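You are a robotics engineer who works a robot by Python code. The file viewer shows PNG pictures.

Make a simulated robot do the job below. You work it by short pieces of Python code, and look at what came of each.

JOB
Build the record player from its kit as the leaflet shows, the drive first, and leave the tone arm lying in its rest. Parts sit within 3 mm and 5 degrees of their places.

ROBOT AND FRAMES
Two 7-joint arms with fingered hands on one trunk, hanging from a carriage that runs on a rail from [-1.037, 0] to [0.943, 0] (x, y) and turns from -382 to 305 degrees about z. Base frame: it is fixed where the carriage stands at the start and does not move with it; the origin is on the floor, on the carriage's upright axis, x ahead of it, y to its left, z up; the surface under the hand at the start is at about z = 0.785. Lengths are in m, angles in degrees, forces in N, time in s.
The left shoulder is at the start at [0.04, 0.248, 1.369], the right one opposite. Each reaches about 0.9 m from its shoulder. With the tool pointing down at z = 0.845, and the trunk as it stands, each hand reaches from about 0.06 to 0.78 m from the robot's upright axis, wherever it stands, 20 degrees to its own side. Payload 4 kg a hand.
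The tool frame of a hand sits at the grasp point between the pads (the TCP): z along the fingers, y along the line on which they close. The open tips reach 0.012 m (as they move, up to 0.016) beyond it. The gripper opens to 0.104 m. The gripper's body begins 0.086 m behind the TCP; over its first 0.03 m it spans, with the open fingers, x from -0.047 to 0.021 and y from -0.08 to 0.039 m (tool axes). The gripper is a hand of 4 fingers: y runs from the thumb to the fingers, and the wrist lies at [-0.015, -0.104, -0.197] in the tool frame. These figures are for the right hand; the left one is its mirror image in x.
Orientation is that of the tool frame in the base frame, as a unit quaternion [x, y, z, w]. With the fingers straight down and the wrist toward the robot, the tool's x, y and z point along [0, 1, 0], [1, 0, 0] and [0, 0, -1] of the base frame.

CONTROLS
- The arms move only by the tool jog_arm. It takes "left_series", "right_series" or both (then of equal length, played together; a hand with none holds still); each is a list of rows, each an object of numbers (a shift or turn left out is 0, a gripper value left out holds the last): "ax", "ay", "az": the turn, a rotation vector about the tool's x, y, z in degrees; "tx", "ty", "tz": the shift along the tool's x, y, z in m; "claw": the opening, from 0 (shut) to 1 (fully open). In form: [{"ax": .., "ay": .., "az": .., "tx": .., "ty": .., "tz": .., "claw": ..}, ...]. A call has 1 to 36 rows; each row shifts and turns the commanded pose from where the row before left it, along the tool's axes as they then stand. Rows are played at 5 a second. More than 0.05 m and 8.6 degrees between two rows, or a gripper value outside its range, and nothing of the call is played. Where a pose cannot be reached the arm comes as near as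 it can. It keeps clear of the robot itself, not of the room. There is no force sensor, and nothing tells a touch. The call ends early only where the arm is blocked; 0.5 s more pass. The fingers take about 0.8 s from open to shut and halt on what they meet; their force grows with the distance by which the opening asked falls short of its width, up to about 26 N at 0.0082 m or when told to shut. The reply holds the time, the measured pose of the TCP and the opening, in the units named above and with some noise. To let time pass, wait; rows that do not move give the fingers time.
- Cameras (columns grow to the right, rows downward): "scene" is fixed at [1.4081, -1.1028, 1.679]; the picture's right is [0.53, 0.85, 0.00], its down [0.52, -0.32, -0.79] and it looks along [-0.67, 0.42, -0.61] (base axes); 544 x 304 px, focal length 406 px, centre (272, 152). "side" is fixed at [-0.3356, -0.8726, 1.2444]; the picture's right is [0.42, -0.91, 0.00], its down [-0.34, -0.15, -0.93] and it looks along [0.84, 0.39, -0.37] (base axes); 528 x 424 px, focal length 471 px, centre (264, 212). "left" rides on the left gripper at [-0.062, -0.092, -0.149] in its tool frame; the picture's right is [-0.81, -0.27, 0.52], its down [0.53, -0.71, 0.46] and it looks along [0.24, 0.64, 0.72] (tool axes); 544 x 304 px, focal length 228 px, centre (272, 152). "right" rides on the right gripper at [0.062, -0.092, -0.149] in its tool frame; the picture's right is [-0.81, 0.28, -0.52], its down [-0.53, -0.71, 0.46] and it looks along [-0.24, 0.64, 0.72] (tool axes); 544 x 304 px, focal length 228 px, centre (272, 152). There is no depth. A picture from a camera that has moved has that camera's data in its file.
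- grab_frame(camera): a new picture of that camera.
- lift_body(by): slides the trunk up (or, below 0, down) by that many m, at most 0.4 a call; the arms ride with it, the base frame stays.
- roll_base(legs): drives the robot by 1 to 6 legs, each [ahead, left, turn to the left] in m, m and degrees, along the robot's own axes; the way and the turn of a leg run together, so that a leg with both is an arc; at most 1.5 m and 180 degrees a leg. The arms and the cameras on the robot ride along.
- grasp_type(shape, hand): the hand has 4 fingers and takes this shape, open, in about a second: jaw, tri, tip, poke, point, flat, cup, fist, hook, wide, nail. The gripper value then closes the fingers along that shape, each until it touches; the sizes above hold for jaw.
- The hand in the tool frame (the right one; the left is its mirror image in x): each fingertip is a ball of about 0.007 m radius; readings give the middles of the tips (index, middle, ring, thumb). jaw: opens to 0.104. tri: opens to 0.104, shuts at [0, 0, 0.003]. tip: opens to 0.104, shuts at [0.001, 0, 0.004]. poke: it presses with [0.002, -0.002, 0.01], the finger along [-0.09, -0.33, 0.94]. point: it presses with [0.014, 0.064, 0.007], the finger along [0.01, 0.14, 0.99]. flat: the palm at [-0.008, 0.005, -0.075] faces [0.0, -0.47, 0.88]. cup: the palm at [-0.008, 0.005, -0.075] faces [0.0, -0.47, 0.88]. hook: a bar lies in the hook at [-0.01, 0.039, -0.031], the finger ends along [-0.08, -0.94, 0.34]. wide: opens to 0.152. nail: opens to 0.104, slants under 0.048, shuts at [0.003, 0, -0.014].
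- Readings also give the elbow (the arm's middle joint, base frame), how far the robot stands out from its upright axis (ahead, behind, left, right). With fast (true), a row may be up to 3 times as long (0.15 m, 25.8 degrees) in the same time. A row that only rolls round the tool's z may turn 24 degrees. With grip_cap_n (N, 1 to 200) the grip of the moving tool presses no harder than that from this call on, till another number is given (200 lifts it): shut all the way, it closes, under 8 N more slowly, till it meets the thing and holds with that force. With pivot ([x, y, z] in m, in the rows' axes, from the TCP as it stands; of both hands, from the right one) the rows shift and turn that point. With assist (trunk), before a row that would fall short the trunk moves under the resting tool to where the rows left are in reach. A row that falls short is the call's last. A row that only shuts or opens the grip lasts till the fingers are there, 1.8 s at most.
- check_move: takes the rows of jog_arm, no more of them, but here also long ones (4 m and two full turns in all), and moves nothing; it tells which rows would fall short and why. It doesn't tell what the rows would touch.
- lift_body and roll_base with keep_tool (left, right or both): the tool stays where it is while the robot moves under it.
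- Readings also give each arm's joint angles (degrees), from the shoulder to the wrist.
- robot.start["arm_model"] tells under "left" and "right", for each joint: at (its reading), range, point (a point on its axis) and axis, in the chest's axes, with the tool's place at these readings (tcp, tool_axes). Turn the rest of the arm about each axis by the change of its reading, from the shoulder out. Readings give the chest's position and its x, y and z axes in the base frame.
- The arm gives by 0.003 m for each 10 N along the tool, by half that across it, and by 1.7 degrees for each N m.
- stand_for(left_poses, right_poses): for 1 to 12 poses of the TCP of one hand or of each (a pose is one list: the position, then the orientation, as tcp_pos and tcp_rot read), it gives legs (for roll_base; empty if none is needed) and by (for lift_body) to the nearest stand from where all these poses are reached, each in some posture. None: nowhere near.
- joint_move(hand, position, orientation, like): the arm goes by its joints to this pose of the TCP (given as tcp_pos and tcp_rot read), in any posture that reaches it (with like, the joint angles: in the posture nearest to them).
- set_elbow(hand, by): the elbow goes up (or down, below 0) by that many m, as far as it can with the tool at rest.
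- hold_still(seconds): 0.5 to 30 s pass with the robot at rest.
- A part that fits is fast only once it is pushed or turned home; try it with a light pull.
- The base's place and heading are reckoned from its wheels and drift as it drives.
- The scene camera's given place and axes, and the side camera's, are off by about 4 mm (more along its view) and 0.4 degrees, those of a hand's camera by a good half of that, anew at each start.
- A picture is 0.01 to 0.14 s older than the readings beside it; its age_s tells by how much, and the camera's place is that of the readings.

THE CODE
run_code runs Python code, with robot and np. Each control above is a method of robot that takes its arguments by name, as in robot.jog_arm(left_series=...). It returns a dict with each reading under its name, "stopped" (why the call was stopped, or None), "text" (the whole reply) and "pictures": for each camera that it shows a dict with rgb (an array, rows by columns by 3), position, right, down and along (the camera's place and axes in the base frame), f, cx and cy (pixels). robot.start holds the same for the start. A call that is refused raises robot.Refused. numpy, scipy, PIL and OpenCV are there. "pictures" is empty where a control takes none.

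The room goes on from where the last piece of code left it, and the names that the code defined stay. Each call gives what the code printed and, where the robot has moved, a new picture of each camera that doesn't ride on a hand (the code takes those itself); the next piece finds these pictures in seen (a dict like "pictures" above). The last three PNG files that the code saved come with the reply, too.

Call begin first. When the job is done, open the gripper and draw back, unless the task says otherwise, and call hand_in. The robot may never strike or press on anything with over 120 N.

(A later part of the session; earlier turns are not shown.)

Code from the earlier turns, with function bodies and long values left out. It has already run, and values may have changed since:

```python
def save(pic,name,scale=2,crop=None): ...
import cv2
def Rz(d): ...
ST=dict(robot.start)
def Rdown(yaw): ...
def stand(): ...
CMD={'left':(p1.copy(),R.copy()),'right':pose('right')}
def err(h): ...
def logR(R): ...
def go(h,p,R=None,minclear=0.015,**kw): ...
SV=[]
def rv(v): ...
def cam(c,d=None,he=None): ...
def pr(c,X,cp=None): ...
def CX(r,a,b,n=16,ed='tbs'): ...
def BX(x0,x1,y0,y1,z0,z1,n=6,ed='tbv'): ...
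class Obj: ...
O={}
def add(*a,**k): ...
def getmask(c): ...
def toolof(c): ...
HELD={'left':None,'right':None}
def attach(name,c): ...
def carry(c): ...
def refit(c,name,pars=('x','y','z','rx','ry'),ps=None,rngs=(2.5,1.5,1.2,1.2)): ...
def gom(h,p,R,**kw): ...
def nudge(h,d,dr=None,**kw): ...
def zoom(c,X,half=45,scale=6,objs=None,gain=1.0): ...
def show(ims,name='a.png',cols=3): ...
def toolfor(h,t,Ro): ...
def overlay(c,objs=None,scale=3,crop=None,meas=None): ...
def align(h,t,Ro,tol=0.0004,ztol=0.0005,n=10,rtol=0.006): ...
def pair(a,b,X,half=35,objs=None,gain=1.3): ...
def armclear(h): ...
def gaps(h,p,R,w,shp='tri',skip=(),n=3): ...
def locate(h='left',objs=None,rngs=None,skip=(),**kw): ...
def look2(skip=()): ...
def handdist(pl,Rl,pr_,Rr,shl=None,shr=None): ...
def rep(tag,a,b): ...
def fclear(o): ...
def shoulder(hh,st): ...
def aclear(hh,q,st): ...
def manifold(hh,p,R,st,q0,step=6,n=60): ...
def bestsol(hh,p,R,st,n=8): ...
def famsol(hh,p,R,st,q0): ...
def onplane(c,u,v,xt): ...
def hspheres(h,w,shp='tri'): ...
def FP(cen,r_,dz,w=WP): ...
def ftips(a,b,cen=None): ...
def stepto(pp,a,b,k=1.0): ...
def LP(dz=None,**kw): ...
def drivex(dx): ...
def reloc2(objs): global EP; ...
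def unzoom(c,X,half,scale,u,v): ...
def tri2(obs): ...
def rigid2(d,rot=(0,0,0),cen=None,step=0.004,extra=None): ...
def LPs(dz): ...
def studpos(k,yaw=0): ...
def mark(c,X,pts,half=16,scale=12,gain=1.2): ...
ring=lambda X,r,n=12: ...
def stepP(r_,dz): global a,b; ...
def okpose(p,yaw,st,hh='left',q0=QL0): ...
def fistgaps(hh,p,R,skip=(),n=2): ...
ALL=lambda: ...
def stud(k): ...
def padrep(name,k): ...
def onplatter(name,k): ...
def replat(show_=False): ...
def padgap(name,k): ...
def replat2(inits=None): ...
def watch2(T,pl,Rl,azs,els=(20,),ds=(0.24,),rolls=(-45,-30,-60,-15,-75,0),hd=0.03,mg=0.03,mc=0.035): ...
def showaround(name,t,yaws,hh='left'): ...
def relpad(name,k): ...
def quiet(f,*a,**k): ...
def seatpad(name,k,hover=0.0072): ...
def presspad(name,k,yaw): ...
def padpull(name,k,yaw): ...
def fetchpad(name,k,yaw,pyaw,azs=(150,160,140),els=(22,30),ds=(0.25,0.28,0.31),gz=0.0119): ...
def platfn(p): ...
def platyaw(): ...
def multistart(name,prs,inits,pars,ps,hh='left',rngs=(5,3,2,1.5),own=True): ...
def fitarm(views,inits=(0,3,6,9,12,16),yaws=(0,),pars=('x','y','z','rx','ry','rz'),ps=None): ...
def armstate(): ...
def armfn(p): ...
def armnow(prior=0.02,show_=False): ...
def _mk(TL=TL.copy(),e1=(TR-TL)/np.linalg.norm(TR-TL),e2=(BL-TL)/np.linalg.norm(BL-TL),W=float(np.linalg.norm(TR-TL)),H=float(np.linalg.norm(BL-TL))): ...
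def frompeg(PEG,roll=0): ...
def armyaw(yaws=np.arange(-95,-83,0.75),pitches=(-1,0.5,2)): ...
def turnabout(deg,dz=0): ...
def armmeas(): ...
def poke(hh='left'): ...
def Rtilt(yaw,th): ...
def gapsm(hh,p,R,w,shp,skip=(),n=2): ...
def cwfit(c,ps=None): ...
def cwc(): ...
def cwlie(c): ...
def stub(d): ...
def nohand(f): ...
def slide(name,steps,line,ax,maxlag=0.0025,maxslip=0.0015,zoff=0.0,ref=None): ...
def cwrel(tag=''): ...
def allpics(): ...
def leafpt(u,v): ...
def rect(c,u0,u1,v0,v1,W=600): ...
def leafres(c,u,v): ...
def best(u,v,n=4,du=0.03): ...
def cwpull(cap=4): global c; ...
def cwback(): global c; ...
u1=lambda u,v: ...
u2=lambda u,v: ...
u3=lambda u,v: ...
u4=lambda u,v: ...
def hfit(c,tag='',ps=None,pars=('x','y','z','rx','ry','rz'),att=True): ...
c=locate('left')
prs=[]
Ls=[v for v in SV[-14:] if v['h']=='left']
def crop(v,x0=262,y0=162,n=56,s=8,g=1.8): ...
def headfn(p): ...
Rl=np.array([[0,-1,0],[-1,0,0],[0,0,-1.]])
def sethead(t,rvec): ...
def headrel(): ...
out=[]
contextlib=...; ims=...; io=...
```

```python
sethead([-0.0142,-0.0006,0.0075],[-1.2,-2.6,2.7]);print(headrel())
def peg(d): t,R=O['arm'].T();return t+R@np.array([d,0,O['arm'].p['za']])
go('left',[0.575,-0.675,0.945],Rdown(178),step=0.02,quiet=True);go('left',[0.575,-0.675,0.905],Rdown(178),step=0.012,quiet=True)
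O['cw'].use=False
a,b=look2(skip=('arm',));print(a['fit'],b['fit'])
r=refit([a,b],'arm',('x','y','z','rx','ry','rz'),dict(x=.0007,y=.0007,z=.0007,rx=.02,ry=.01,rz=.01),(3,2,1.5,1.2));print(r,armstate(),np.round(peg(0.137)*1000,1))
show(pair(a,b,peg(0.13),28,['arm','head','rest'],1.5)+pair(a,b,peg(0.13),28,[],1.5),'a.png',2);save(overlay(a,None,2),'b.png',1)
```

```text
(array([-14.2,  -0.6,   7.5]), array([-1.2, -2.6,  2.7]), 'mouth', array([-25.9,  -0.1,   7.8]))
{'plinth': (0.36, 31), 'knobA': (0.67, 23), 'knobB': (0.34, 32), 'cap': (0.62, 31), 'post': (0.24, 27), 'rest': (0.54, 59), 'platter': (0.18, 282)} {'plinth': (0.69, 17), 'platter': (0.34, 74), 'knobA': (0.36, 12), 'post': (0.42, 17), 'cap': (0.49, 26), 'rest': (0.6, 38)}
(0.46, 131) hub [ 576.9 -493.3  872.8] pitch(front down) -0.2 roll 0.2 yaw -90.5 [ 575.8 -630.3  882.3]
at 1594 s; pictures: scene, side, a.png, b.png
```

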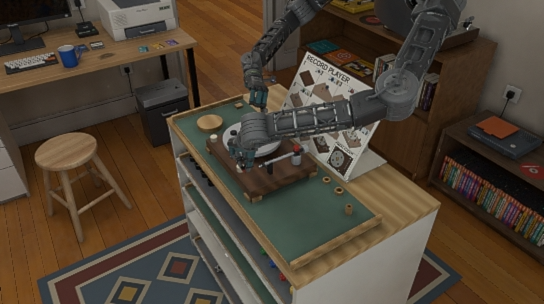

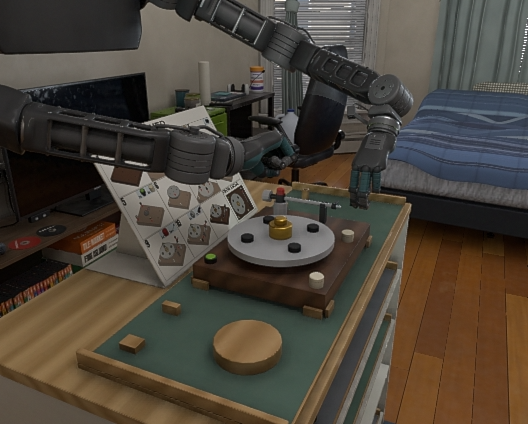

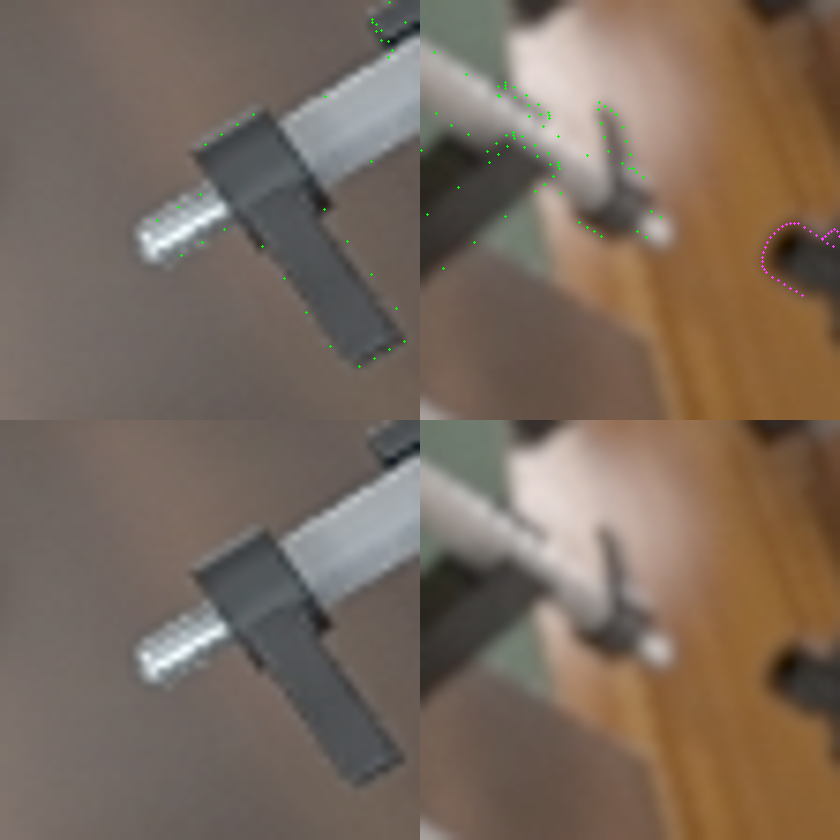

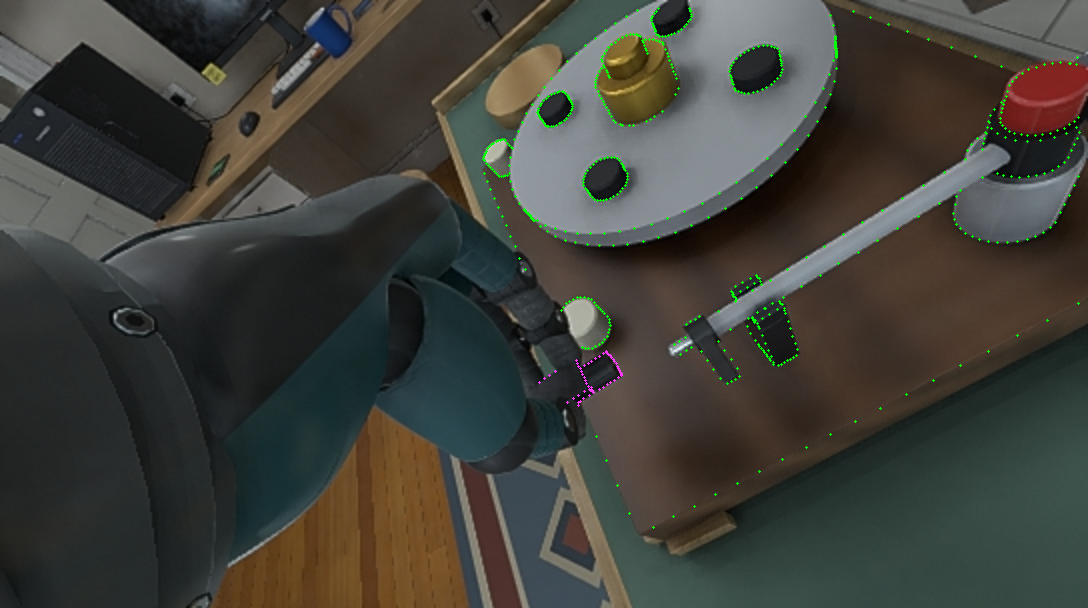

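```python
Xp=peg(0.13);PE,e_=tri2([(a,unzoom(a,Xp,28,7.5,148,243)),(b,unzoom(b,Xp,28,7.5,240,234))]);print(np.round(PE*1000,1),e_)
Ra=O['arm'].T()[1];axh=-Ra[:,0].copy();axh[2]=0;axh/=np.linalg.norm(axh);print(axh)
dE=(PE-O['arm'].T()[0])@Ra[:,0];print('peg end d',dE,np.round((PE-peg(dE))*1000,1))
RoH=Rz(np.degrees(np.arctan2(axh[1],axh[0]))-90)
PL=(PE+peg(dE))/2;sl_=O['head'].p['sl']
tH=PL-axh*(0.006+sl_);p,R=toolfor('left',tH,RoH);print(p,np.round(np.degrees(logR(R@Rdown(180).T)),1),gaps('left',p,R,0.012,'tri',skip=('head',)))
pa,Ra_=toolof(a);d=p-pa
nudge('left',[d[0],d[1]-0.004,0],logR(R@Ra_.T));nudge('left',[0,0,d[2]+0.003],step=0.008)
c=align('left',tH,RoH,tol=0.0006,ztol=0.0005)
a,b=look2(skip=('arm',));show(pair(a,b,PL,28,['arm','head'],1.6)+pair(a,b,PL,28,[],1.6),'a.png',2)
```

```text
[ 575.1 -630.3  882.2] [0.2, 0.2]
[0.0084 1.     0.    ]
peg end d 0.13698379073159855 [-0.7  0.  -0.1]
[ 0.5742 -0.6623  0.8895] [ 1.2  2.6 -3.2] [('arm', 18.3), ('knobA', 34.9), ('plinth', 39.5)]
align 2 err [-0.25  0.47  0.37] [ 0.07  0.13 -0.29]
at 1597 s; pictures: scene, side, a.png
```

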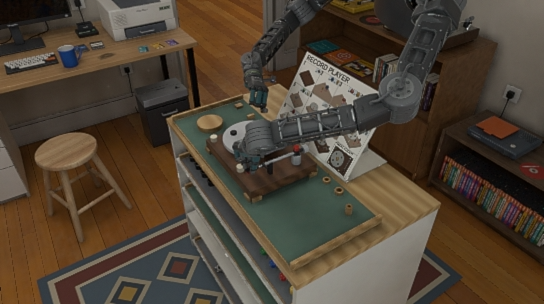

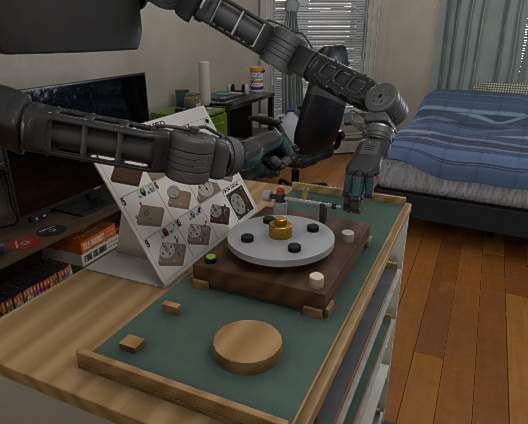

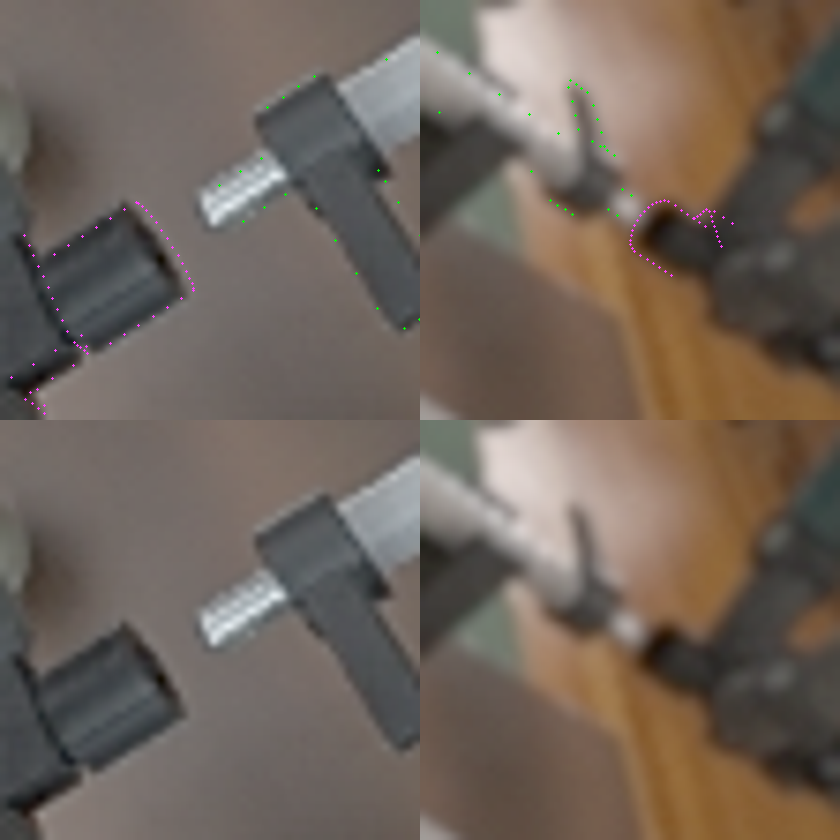

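```python
T0=O['head'].T();r=refit([a,b],'head',('x','y','z','rx','ry','rz'),dict(x=.001,y=.001,z=.001,rx=.02,ry=.02,rz=.02),(2.5,1.5,1.2,1.2));attach('head',a);print(r,headrel())
def mouth(): t,R=O['head'].T();return t+R[:,1]*sl_
add('pegm',lambda p:[CX(p.r,(0,0.008,0),(0,0,0),n=32,ed='sT')],PL,yaw=-0.5,r=0.0023);O['pegm'].use=False
O['arm'].on=False
r=refit([a,b],'pegm',('x','y','z','r'),dict(x=.001,y=.001,z=.0005,r=.0005),(2,1.5,1.2));print(r,O['pegm'].p)
PL=O['pegm'].T()[0].copy();print('peg',np.round(PL*1000,1),'mouth-peg',np.round((mouth()-PL)*1000,1))
show(pair(a,b,PL,22,['pegm','head'],1.6),'a.png',2);O['arm'].on=True;O['pegm'].on=False
```

```text
(0.37, 78) (array([-13.3,  -0.6,   7.3]), array([-0.6, -1.8,  3.7]), 'mouth', array([-25. ,   0.1,   7.4]))
(0.32, 36) {'x': np.float64(0.5753356708773694), 'y': np.float64(-0.6296269752861712), 'z': np.float64(0.882790854460647), 'rx': 0.0, 'ry': 0.0, 'rz': 0.0, 'r': np.float64(0.0013839133397755866)}
peg [ 575.3 -629.6  882.8] mouth-peg [ 0.  -8.  -0.6]
at 1597 s; pictures: a.png
```

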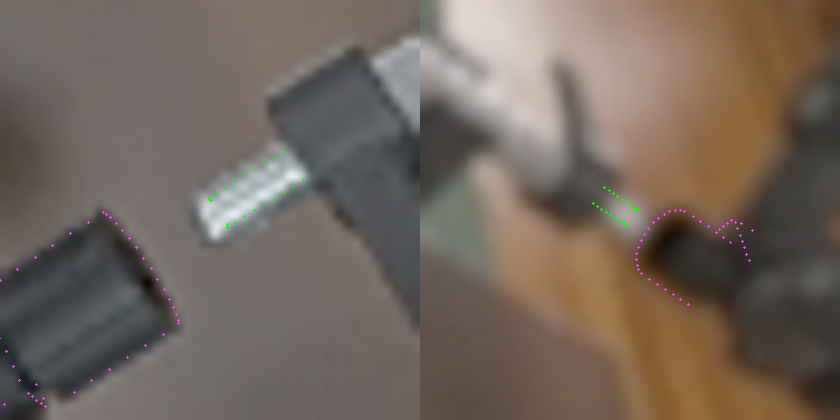

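```python
PL=np.array([0.5753,-0.6303,0.8825]);lineH=PL+axh*(0.009-sl_)
c=slide('head',[0.0025,0.002,0.002,0.002,0.002],lineH,axh,maxlag=0.002,maxslip=0.0012)
a,b=look2(skip=('arm',));show(pair(a,b,PL,28,['arm','head'],1.6)+pair(a,b,PL,28,[],1.6),'a.png',2)
```

```text
cmd 2.5 lag -0.2 along -13.6 off [-0.3 -0.6] slip [ 0.1 -0.1  0.1] rot [ 1.1  0.5 -0.5] (0.3, 55) tipx [-8.5  0.1]
  cmd 4.5 lag -0.1 along -11.8 off [-0.4  0. ] slip [ 0.3 -0.5 -0. ] rot [-1.7  0.3  0.2] (0.43, 59) tipx [-7.7  0.8]
  cmd 6.5 lag -1.0 along -8.8 off [ 0.2 -0.3] slip [ 0.4 -0.7 -0. ] rot [-1.9 -0.2  0.2] (0.43, 56) tipx [-7.7  0.8]
  cmd 8.5 lag -1.3 along -6.5 off [ 0.3 -0.2] slip [ 0.5  0.  -0. ] rot [-1.6  0.6  0.3] (0.41, 53) tipx [-8.8  0. ]
  cmd 10.5 lag -1.3 along -4.6 off [ 0.7 -0.1] slip [ 0.5  0.  -0. ] rot [-1.1  0.4  0.1] (0.42, 54) tipx [-8.8  0. ]
at 1599 s; pictures: scene, side, a.png
```

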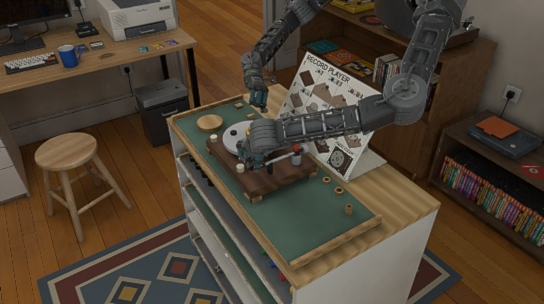

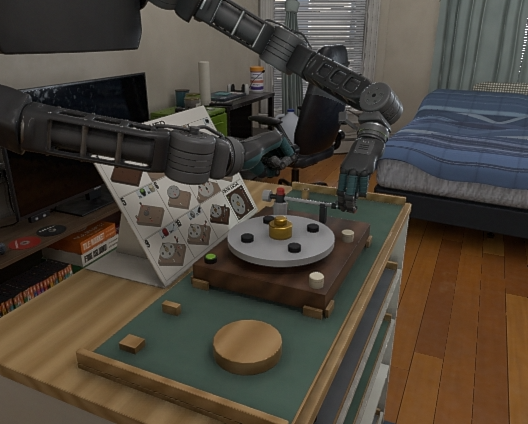

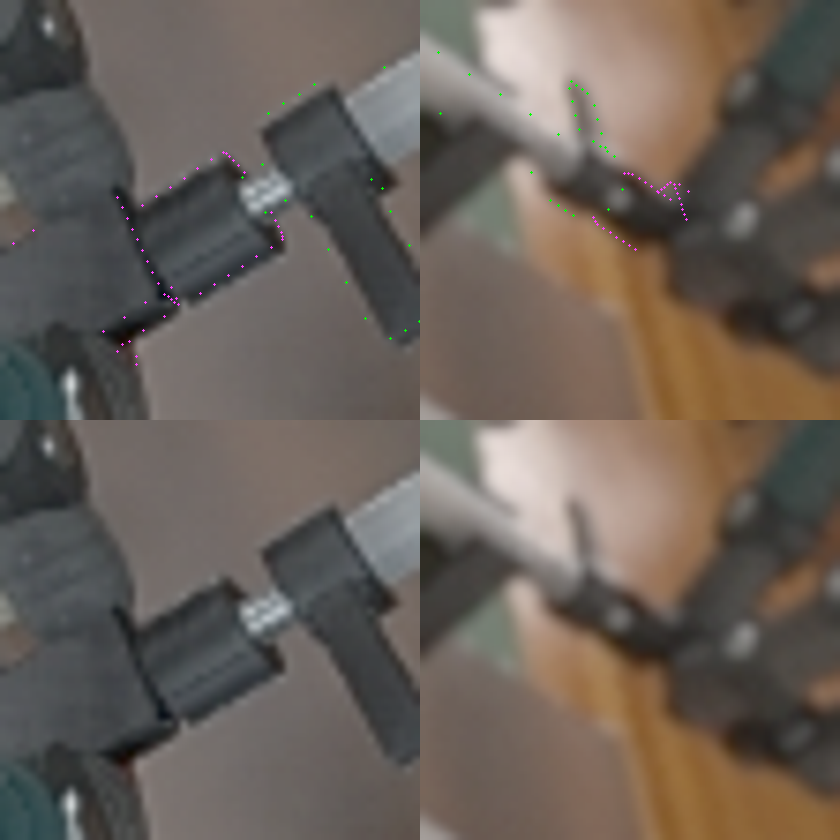

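```python
e=lineH-O['head'].T()[0];nudge('left',-axh*0.004+[-0.0006,0,0],step=0.002,check=False);nudge('left',-axh*0.010,step=0.003,check=False);nudge('left',[0,0,0.05],step=0.012,check=False)
c=locate('left',skip=('arm',))
pc,Rc_=cam(b);print(pc,CMD['right'][0])
cands=[]
for x in np.arange(0.44,0.58,0.02):
  for y in np.arange(-0.58,-0.40,0.02):
    for z in (1.0,1.03,1.06,1.09):
        p=np.array([x,y,z]);u=pr(b,p);d=np.linalg.norm(p-pc)
        if not(25<u[0]<520 and 28<u[1]<280): continue
        m=getmask(b)
        if m is not None and m[int(u[1])-20:int(u[1])+20,int(u[0])-20:int(u[0])+20].any(): continue
        hd=min(handdist(p,Rdown(yw),*CMD['right']) for yw in(180,220,255))
        if hd>0.03: cands.append((round(d,3),p.round(2).tolist(),u.round().tolist(),round(hd,3),round(np.degrees(np.arcsin((p-pc)[2]/d)))))
cands.sort();print(*cands[:14],sep='\n')
```

```text
[ 0.3295 -0.4265  1.002 ] [ 0.4488 -0.561   0.9729]
(np.float64(0.213), [0.54, -0.46, 1.0], [192.0, 48.0], 0.044, -1)
(np.float64(0.217), [0.54, -0.48, 1.0], [209.0, 68.0], 0.034, -1)
(np.float64(0.219), [0.54, -0.48, 1.03], [235.0, 45.0], 0.037, 7)
(np.float64(0.225), [0.54, -0.5, 1.03], [249.0, 65.0], 0.03, 7)
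(np.float64(0.23), [0.52, -0.52, 1.09], [320.0, 44.0], 0.034, 23)
(np.float64(0.23), [0.54, -0.5, 1.06], [274.0, 43.0], 0.041, 15)
(np.float64(0.233), [0.56, -0.46, 1.0], [189.0, 45.0], 0.061, -1)
(np.float64(0.237), [0.54, -0.52, 1.06], [284.0, 61.0], 0.036, 14)
(np.float64(0.237), [0.56, -0.48, 1.0], [205.0, 63.0], 0.052, 0)
(np.float64(0.238), [0.56, -0.48, 1.03], [230.0, 42.0], 0.055, 7)
(np.float64(0.239), [0.52, -0.54, 1.09], [328.0, 62.0], 0.034, 22)
(np.float64(0.242), [0.56, -0.5, 1.0], [219.0, 80.0], 0.043, 0)
(np.float64(0.244), [0.56, -0.5, 1.03], [242.0, 60.0], 0.048, 7)
(np.float64(0.247), [0.54, -0.52, 1.09], [308.0, 41.0], 0.05, 21)
at 1603 s; pictures: scene, side
```

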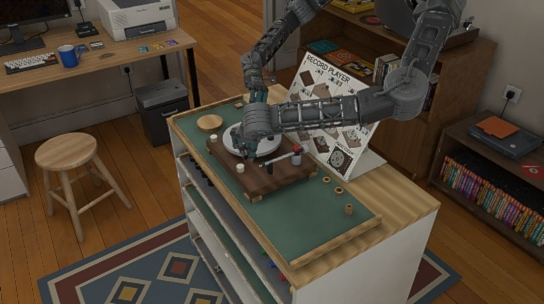

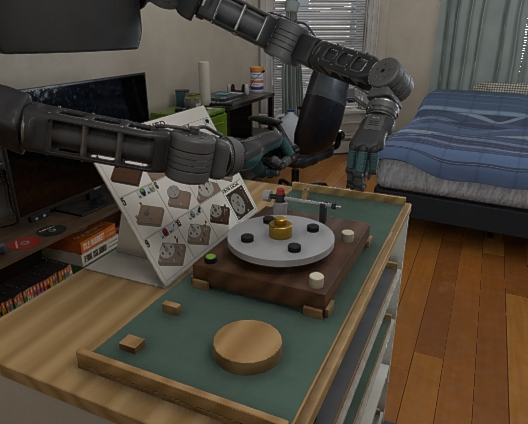

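```python
def lean(yaw,th): return Rdown(yaw)@rv([np.radians(-th),0,0])
print(np.round(lean(180,45),2))
pc,Rc_=cam(b);cands=[]
for uv in((150,80),(180,60),(120,100),(170,110)):
  for d in(0.15,0.18):
    dr=Rc_@np.array([(uv[0]-272)/228,(uv[1]-152)/228,1]);p=pc+dr/np.linalg.norm(dr)*d
    for yw in(170,200,230):
      for th in(35,60):
        R=lean(yw,th);hd=handdist(p,R,*CMD['right']);g=gaps('left',p,R,0.012,'tri',skip=('head',),n=1)[0]
        if hd>0.025 and g[1]>25:
            f=famsol('left',p,R,stand(),ST['left_joint angles'])
            if f: cands.append((d,uv,p.round(3).tolist(),yw,th,round(hd,3),g,f[:2],np.round(R.T@(pc-p)/d,2).tolist()))
print(*cands,sep='\n')
```

```text
[[-0.   -0.71 -0.71]
 [-1.    0.    0.  ]
 [ 0.    0.71 -0.71]]
(0.15, (150, 80), [0.475, -0.448, 0.971], 170, 35, 0.037, ('platter', 88.3), (36.8, 0.096), [0.03, 0.92, 0.39])
(0.15, (150, 80), [0.475, -0.448, 0.971], 170, 60, 0.047, ('cap', 56.8), (26.5, 0.065), [0.03, 0.67, 0.74])
(0.15, (150, 80), [0.475, -0.448, 0.971], 200, 35, 0.037, ('leaf', 51.9), (20.2, 0.088), [-0.47, 0.82, 0.33])
(0.18, (150, 80), [0.504, -0.453, 0.965], 170, 35, 0.054, ('cap', 72.4), (38.0, 0.133), [0.03, 0.92, 0.39])
(0.18, (150, 80), [0.504, -0.453, 0.965], 170, 60, 0.063, ('cap', 53.0), (29.0, 0.071), [0.03, 0.67, 0.74])
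(0.18, (150, 80), [0.504, -0.453, 0.965], 200, 35, 0.051, ('leaf', 53.6), (21.2, 0.091), [-0.47, 0.82, 0.33])
(0.15, (180, 60), [0.477, -0.451, 0.991], 170, 35, 0.033, ('platter', 106.8), (34.7, 0.093), [0.01, 0.86, 0.51])
(0.15, (180, 60), [0.477, -0.451, 0.991], 170, 60, 0.043, ('cap', 75.8), (26.7, 0.073), [0.01, 0.56, 0.83])
(0.15, (180, 60), [0.477, -0.451, 0.991], 200, 35, 0.033, ('leaf', 63.8), (17.7, 0.101), [-0.49, 0.75, 0.44])
(0.18, (180, 60), [0.507, -0.456, 0.989], 170, 35, 0.051, ('cap', 90.2), (35.5, 0.145), [0.01, 0.86, 0.51])
(0.18, (180, 60), [0.507, -0.456, 0.989], 170, 60, 0.059, ('cap', 75.2), (29.5, 0.078), [0.01, 0.56, 0.83])
(0.18, (180, 60), [0.507, -0.456, 0.989], 200, 35, 0.046, ('leaf', 67.8), (18.3, 0.106), [-0.49, 0.75, 0.44])
(0.18, (180, 60), [0.507, -0.456, 0.989], 200, 60, 0.058, ('leaf', 28.1), (20.1, 0.038), [-0.49, 0.5, 0.72])
(0.15, (120, 100), [0.47, -0.445, 0.953], 170, 35, 0.04, ('platter', 71.6), (38.9, 0.107), [0.04, 0.96, 0.27])
(0.15, (120, 100), [0.47, -0.445, 0.953], 170, 60, 0.05, ('cap', 38.6), (26.7, 0.056), [0.04, 0.75, 0.65])
(0.15, (120, 100), [0.47, -0.445, 0.953], 200, 35, 0.042, ('leaf', 40.6), (22.6, 0.075), [-0.44, 0.87, 0.21])
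(0.18, (120, 100), [0.498, -0.449, 0.943], 170, 35, 0.057, ('cap', 59.9), (40.5, 0.121), [0.04, 0.96, 0.27])
(0.18, (120, 100), [0.498, -0.449, 0.943], 170, 60, 0.066, ('cap', 34.4), (25.1, 0.07), [0.04, 0.75, 0.65])
(0.18, (120, 100), [0.498, -0.449, 0.943], 200, 35, 0.056, ('leaf', 40.0), (24.1, 0.061), [-0.44, 0.87, 0.21])
(0.15, (170, 110), [0.47, -0.466, 0.967], 170, 60, 0.03, ('cap', 52.0), (26.2, 0.067), [-0.1, 0.69, 0.72])
(0.15, (170, 110), [0.47, -0.466, 0.967], 200, 60, 0.034, ('leaf', 25.5), (8.3, 0.024), [-0.57, 0.6, 0.57])
(0.18, (170, 110), [0.498, -0.474, 0.96], 170, 35, 0.035, ('cap', 65.7), (42.7, 0.114), [-0.1, 0.93, 0.36])
(0.18, (170, 110), [0.498, -0.474, 0.96], 170, 60, 0.046, ('cap', 45.5), (29.2, 0.07), [-0.1, 0.69, 0.72])
(0.18, (170, 110), [0.498, -0.474, 0.96], 200, 35, 0.033, ('leaf', 69.6), (25.1, 0.102), [-0.57, 0.78, 0.26])
(0.18, (170, 110), [0.498, -0.474, 0.96], 200, 60, 0.044, ('leaf', 29.8), (13.6, 0.036), [-0.57, 0.6, 0.57])
at 1603 s; pictures: none, as the robot has not moved
```

```python
def safego(p,R,**kw):
    p=np.array(p,float);p0,R0=CMD['left'];rvv=logR(R0.T@R)
    hd=min(handdist(p0+(p-p0)*k,R0@rv(rvv*k),*CMD['right']) for k in np.linspace(0,1,6));assert hd>0.025,hd
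    go('left',p,R,step=0.02,astep=5,quiet=True,tol=10);print(ST['left_joint angles'],armclear('left'),ST['left_width'],round(hd,3))
safego([0.60,-0.62,0.995],Rdown(176));safego([0.60,-0.465,0.995],lean(172,30))
prs2=[]
for p,yw,th in(([0.485,-0.452,0.992],170,35),([0.48,-0.452,0.992],170,60),([0.49,-0.453,0.995],198,42)):
    safego(p,lean(yw,th));prs2.append(look2(skip=('arm',)));print(prs2[-1][0]['fit'],np.round(prs2[-1][0]['d']*1000,1))
show([zoom(p[1],toolof(p[0])[0],40,6,[],1.9) for p in prs2]+[zoom(p[1],toolof(p[0])[0],40,6,[],1.) for p in prs2],'b.png',3)
```

```text
[43.9, 62.5, -51.4, 87.7, 102.5, -64.0, -60.6] 0.188 0.0112 0.083
[5.1, 83.7, -38.0, 109.3, 157.2, -43.4, -107.8] 0.219 0.0108 0.079
[20.0, 66.7, -48.6, 109.1, 140.6, -37.8, -93.8] 0.163 0.0108 0.037
{'plinth': (0.47, 16), 'knobB': (0.3, 18), 'platter': (0.18, 156), 'lamp': (0.14, 44), 'blk2': (0.17, 36)} [-1.  -0.1 -0.1 -1.2  0.1  0.3]
[-1.0, 44.7, -21.8, 94.2, 147.5, -61.0, -109.3] 0.093 0.0108 0.037
{'plinth': (0.68, 3), 'platter': (0.27, 54), 'lamp': (0.33, 43), 'blk2': (0.18, 27)} [-1.1  0.2 -0.3  0.4  0.3  0.1]
[-20.5, 56.3, -14.7, 122.5, 128.1, -13.4, -88.4] 0.079 0.0108 0.039
{'plinth': (0.29, 21), 'knobB': (0.29, 16), 'motor': (0.63, 7), 'platter': (0.22, 221), 'lamp': (0.2, 44), 'blk2': (0.24, 32)} [-1.4 -0.  -0.2 -0.7 -0.3 -0.4]
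at 1611 s; pictures: scene, side, b.png
```

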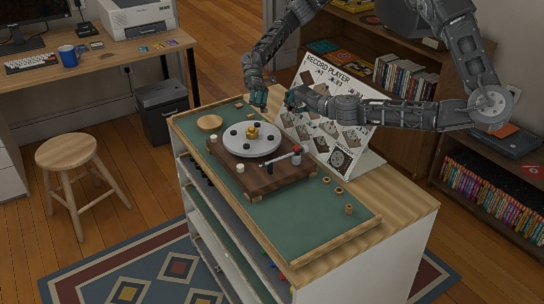

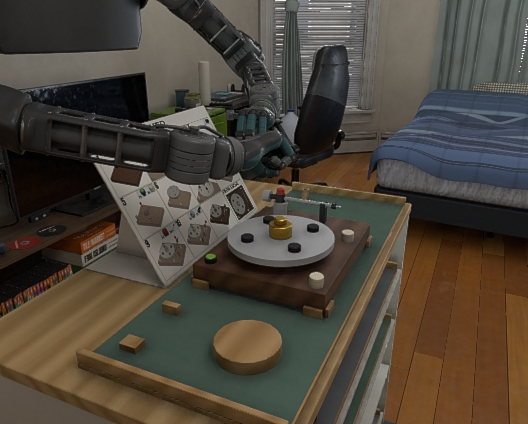

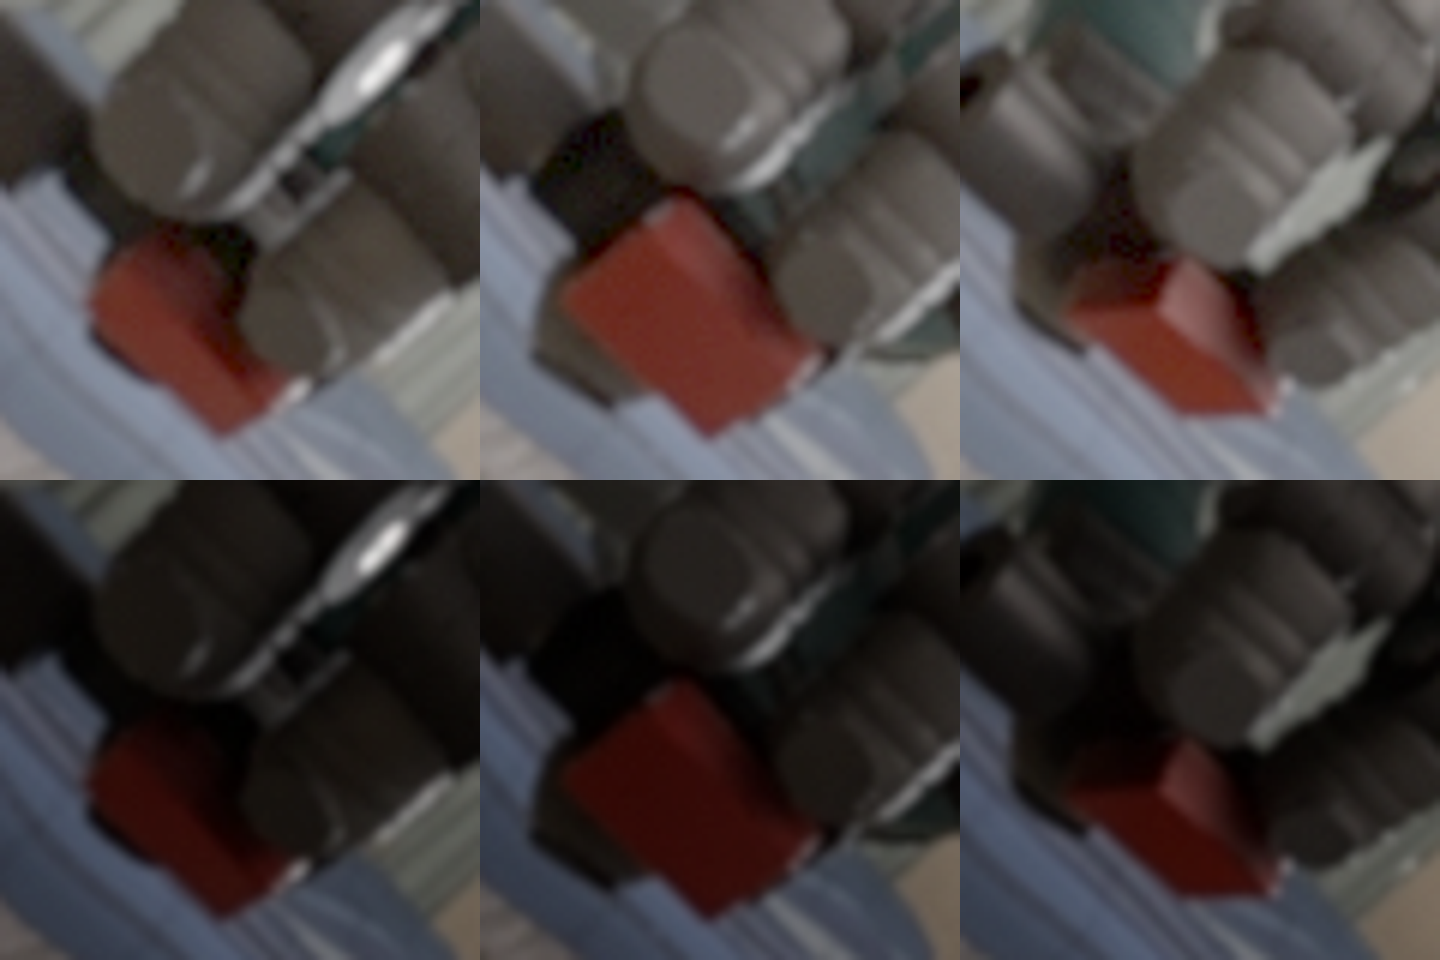

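```python
H0=HELD['left'];print(headrel());out=[]
for rx in(-2,1):
  for ry in(-8,-3,2):
    sethead([-0.0135,-0.0005,0.0073],[rx,ry,3])
    with contextlib.redirect_stdout(io.StringIO()) as f:
        ims=multistart('head',prs2,[([0,0,0],[0,0,0])],('x','y','z','rx','ry','rz'),dict(x=.0015,y=.0015,z=.0015,rx=.05,ry=.1,rz=.04),rngs=(3,2,1.5,1.2))
    print(rx,ry,f.getvalue()[:18],headrel());out.append((float(f.getvalue()[:4]),HELD['left']))
out.sort(key=lambda x:-x[0]);HELD['left']=out[0][1]
ims=[]
for p in prs2:
    carry(p[0]);ims.append(nohand(lambda:zoom(p[1],O['head'].T()[0]-O['head'].T()[1][:,1]*0.008,48,5,['head'],1.9)))
ims.append(cv2.resize(zoom(prs2[-1][0],O['head'].T()[0],24,10,['head'],1.9),(480,480)));show(ims,'a.png',2)
```

```text
(array([-13.3,  -0.6,   7.3]), array([-0.6, -1.8,  3.7]), 'mouth', array([-25. ,   0.1,   7.4]))
-2 -8 2.26 (0.51, 218) h (array([-13.9,  -0.9,   7.6]), array([-2.1, -1.4,  3.3]), 'mouth', array([-25.6,  -0.2,   8. ]))
-2 -3 2.27 (0.51, 218) h (array([-13.9,  -0.9,   7.5]), array([-2.1, -1.3,  3.3]), 'mouth', array([-25.6,  -0.2,   8. ]))
-2 2 2.25 (0.51, 220) h (array([-13.9,  -0.9,   7.5]), array([-1.8, -1.2,  2.9]), 'mouth', array([-25.6,  -0.3,   7.9]))
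1 -8 2.25 (0.51, 217) h (array([-13.9,  -1. ,   7.5]), array([-1.6, -1.5,  3.1]), 'mouth', array([-25.6,  -0.3,   7.8]))
1 -3 2.25 (0.51, 219) h (array([-13.9,  -1. ,   7.4]), array([-1.4, -1.3,  2.9]), 'mouth', array([-25.6,  -0.4,   7.7]))
1 2 2.21 (0.51, 220) h (array([-13.9,  -1. ,   7.4]), array([-1.2, -1.1,  2.5]), 'mouth', array([-25.6,  -0.5,   7.7]))
at 1611 s; pictures: a.png
```

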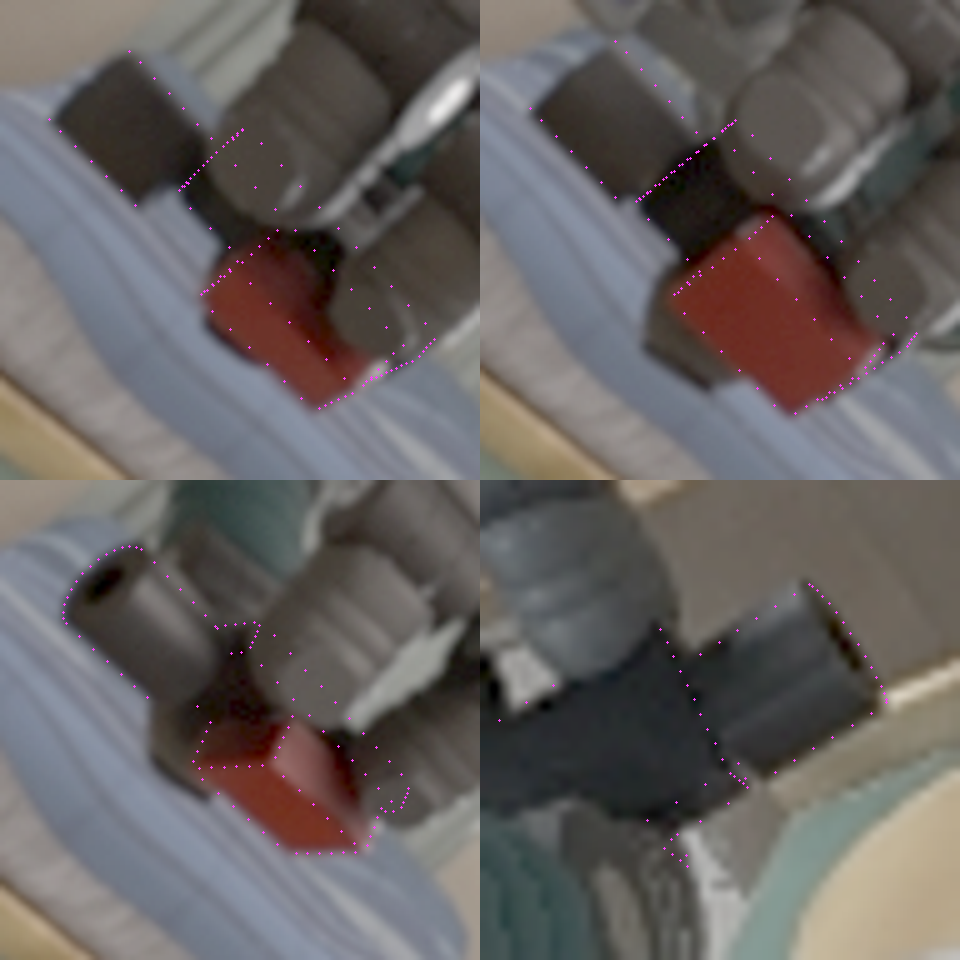

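```python
ims=[]
for v in [Ls[-6],Ls[-4],prs[0][0],a,prs2[0][0],prs2[1][0]]:
    ims.append(crop(v,276,182,28,16,2.0))
show(ims,'a.png',3)
ims=[]
for p in prs2:
    carry(p[0]);ims.append(nohand(lambda:zoom(p[1],O['head'].T()[0]-O['head'].T()[1][:,1]*0.017,26,9,['head'],1.9)))
show(ims,'b.png',3)
```

```text
at 1611 s; pictures: a.png, b.png
```

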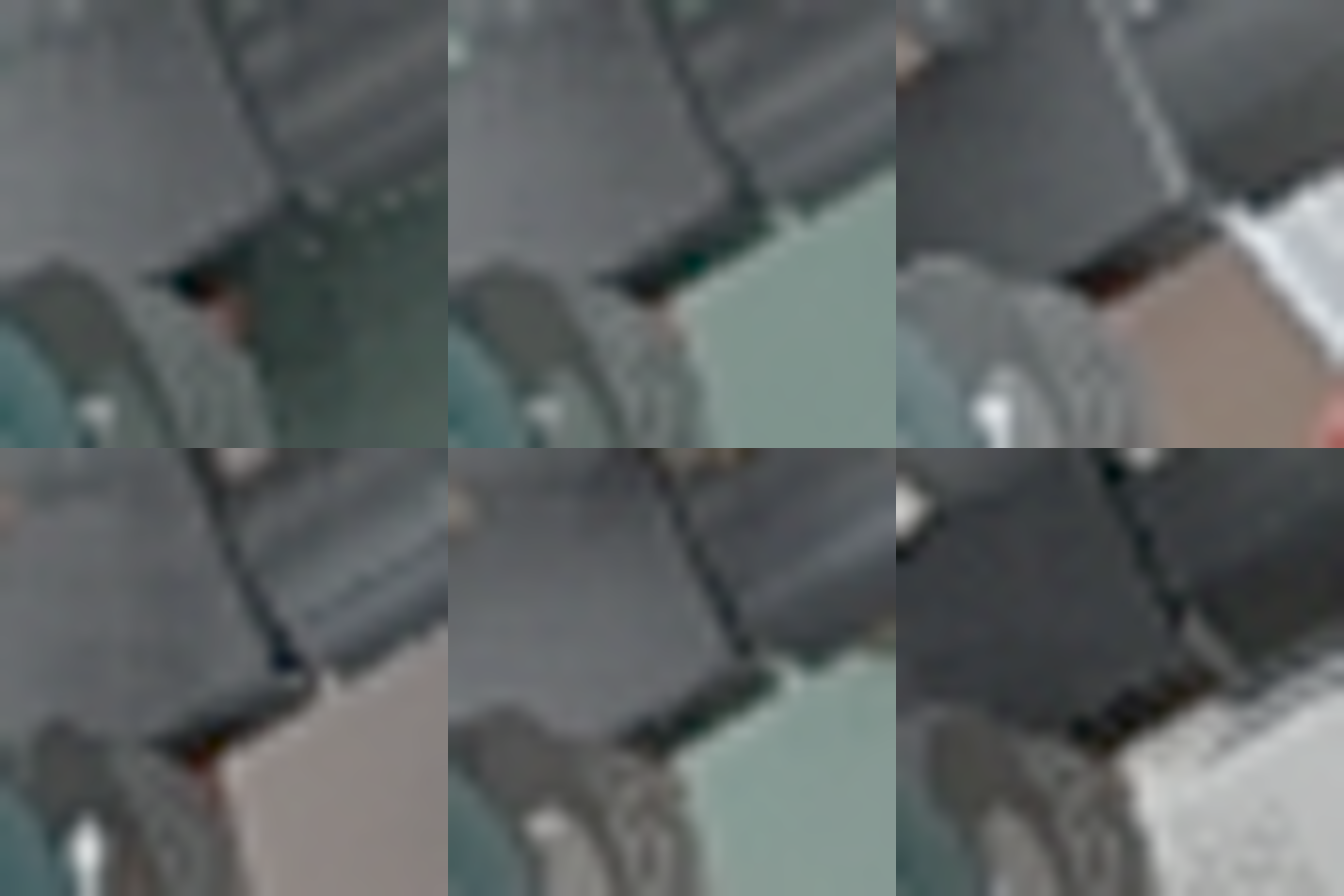

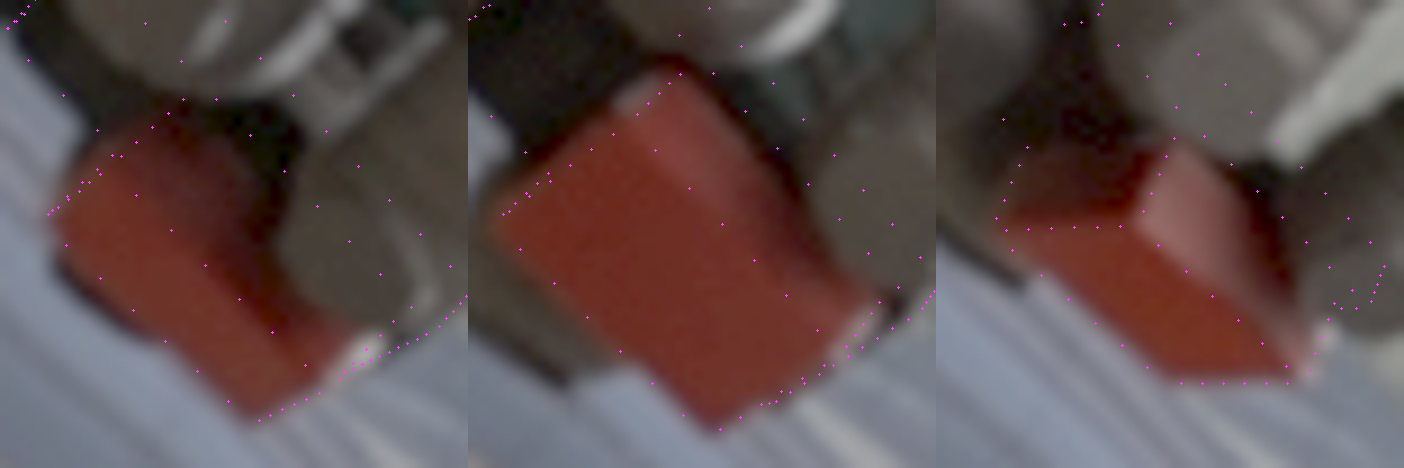

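```python
safego([0.60,-0.465,0.995],lean(175,25));safego([0.60,-0.62,0.985],Rdown(177))
sethead([-0.0135,-0.0007,0.0074],[-1.3,-1.7,3.2])
tH=PL-axh*(0.014+sl_);p,R=toolfor('left',tH,RoH)
gom('left',p+[0,-0.003,0.03],R,step=0.015,quiet=True,tol=10);c=locate('left',skip=('arm',));d=p-toolof(c)[0];nudge('left',d+[0,0,0.008],logR(R@toolof(c)[1].T),step=0.008,tol=10)
c=align('left',tH,RoH,tol=0.001,ztol=0.001,n=4)
a,b=look2(skip=('arm',))
r=refit([a,b],'arm',('x','y','z','rx','ry','rz'),dict(x=.0007,y=.0007,z=.0007,rx=.02,ry=.01,rz=.01),(3,2,1.5,1.2));print(r,armstate(),np.round(peg(0.137)*1000,1))
r=refit([a,b],'head',('x','y','z','rx','rz'),dict(x=.001,y=.001,z=.001,rx=.02,rz=.02),(2.5,1.5,1.2,1.2));attach('head',a);print(r,headrel())
show(pair(a,b,PL,28,['arm','head'],1.6)+pair(a,b,PL,28,[],1.6),'a.png',2);print(err('left'))
```

```text
[-22.3, 75.7, -3.9, 113.6, 134.5, -43.5, -87.8] 0.204 0.0108 0.039
[32.7, 56.5, -34.8, 87.2, 93.5, -70.3, -59.3] 0.167 0.0108 0.077
align 1 err [ 0.13 -0.39 -0.42] [-0.01 -0.39  0.33]
(0.48, 139) hub [ 576.8 -493.2  872.6] pitch(front down) -0.3 roll 0.1 yaw -90.3 [ 576.  -630.2  882.3]
(0.34, 78) (array([-13.9,  -0.8,   7.6]), array([-0. , -1.6,  3. ]), 'mouth', array([-25.5,  -0.2,   7.6]))
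(array([-0.7, -2.1, -2.9]), array([-0.2,  0.3,  0.1]))
at 1618 s; pictures: scene, side, a.png
```

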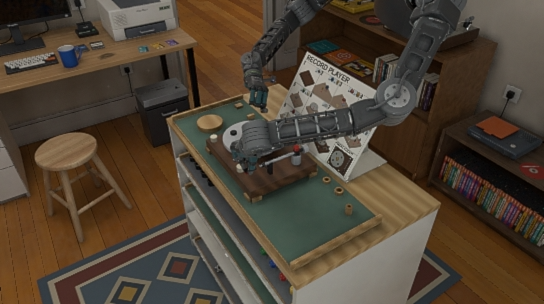

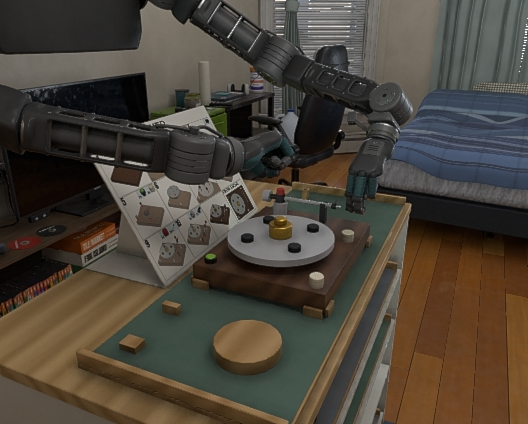

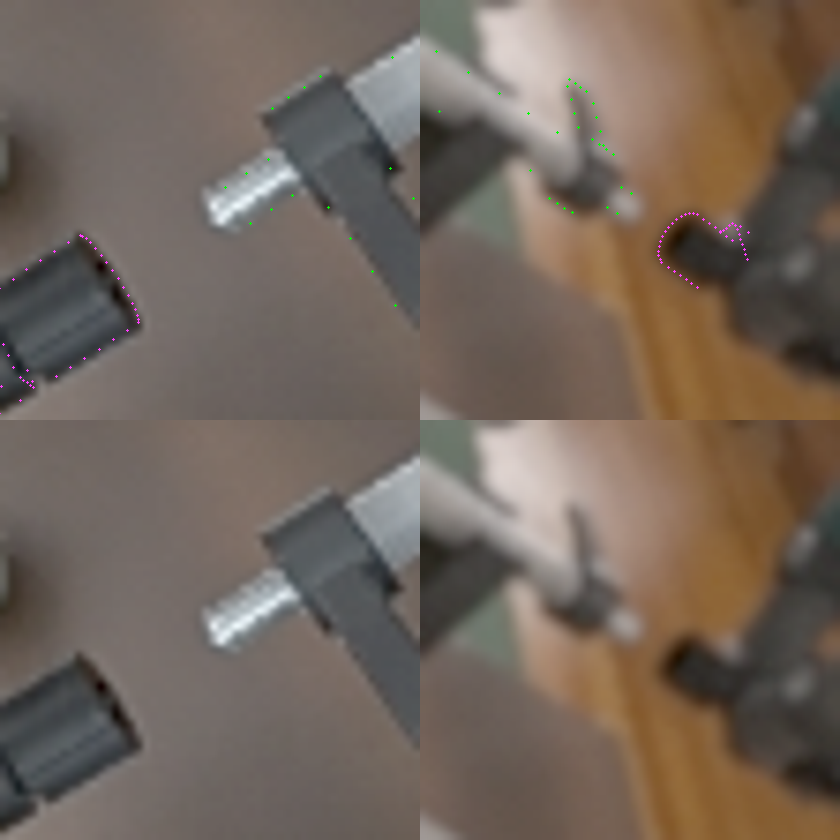

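```python
sethead([-0.0138,-0.0007,0.0075],[-0.8,-1.7,3.1]);axh=np.array([0.005,1,0]);axh/=np.linalg.norm(axh);RoH=Rz(-0.3)
PL=np.array([0.5755,-0.6303,0.8824]);lineH=PL+axh*(0.009-sl_)
c=align('left',lineH-axh*0.014,RoH,tol=0.0006,ztol=0.0005)
c=slide('head',[0.002]*7,lineH,axh,maxlag=0.002,maxslip=0.0014)
a,b=look2(skip=('arm',));show(pair(a,b,PL,28,['arm','head'],1.6)+pair(a,b,PL,28,[],1.6),'a.png',2)
```

```text
align 10 err [-0.41 -0.13  0.79] [-0.26  0.07  0.08]
  cmd 2.0 lag -0.2 along -11.7 off [-0.8  0.9] slip [-0.2  0.1  0.2] rot [ 1.  -0.5  0.1] (0.31, 52) tipx [-8.9 -0.7]
  cmd 4.0 lag -0.4 along -9.4 off [-0.1  0.6] slip [-0.1  0.1  0.2] rot [ 0.9 -0.6  0.5] (0.36, 51) tipx [-8.9 -0.7]
  cmd 6.0 lag -0.0 along -7.9 off [-0.1  0.4] slip [-0.2  0.2  0.1] rot [ 1.6 -0.2 -0. ] (0.32, 51) tipx [-8.9 -0.7]
  cmd 8.0 lag -0.8 along -5.1 off [0.1 0.4] slip [-0.2  0.1  0.1] rot [ 1.7 -1.   0.7] (0.31, 51) tipx [-8.9 -0.7]
  cmd 10.0 lag -1.1 along -2.8 off [ 0.5 -1. ] slip [-0.3  0.2  0.1] rot [ 1.6 -0.6  0.3] (0.35, 50) tipx [-8.9 -0.7]
  cmd 12.0 lag -0.4 along -1.5 off [0.  0.1] slip [-0.2  0.1  0. ] rot [ 1.6 -0.7  0.6] (0.32, 51) tipx [-8.9 -0.7]
  cmd 14.0 lag -0.2 along 0.3 off [0.9 0.4] slip [-0.   0.3  0.2] rot [ 1.7 -0.4 -0.3] (0.35, 44) tipx [-8.9 -0.7]
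at 1628 s; pictures: scene, side, a.png
```

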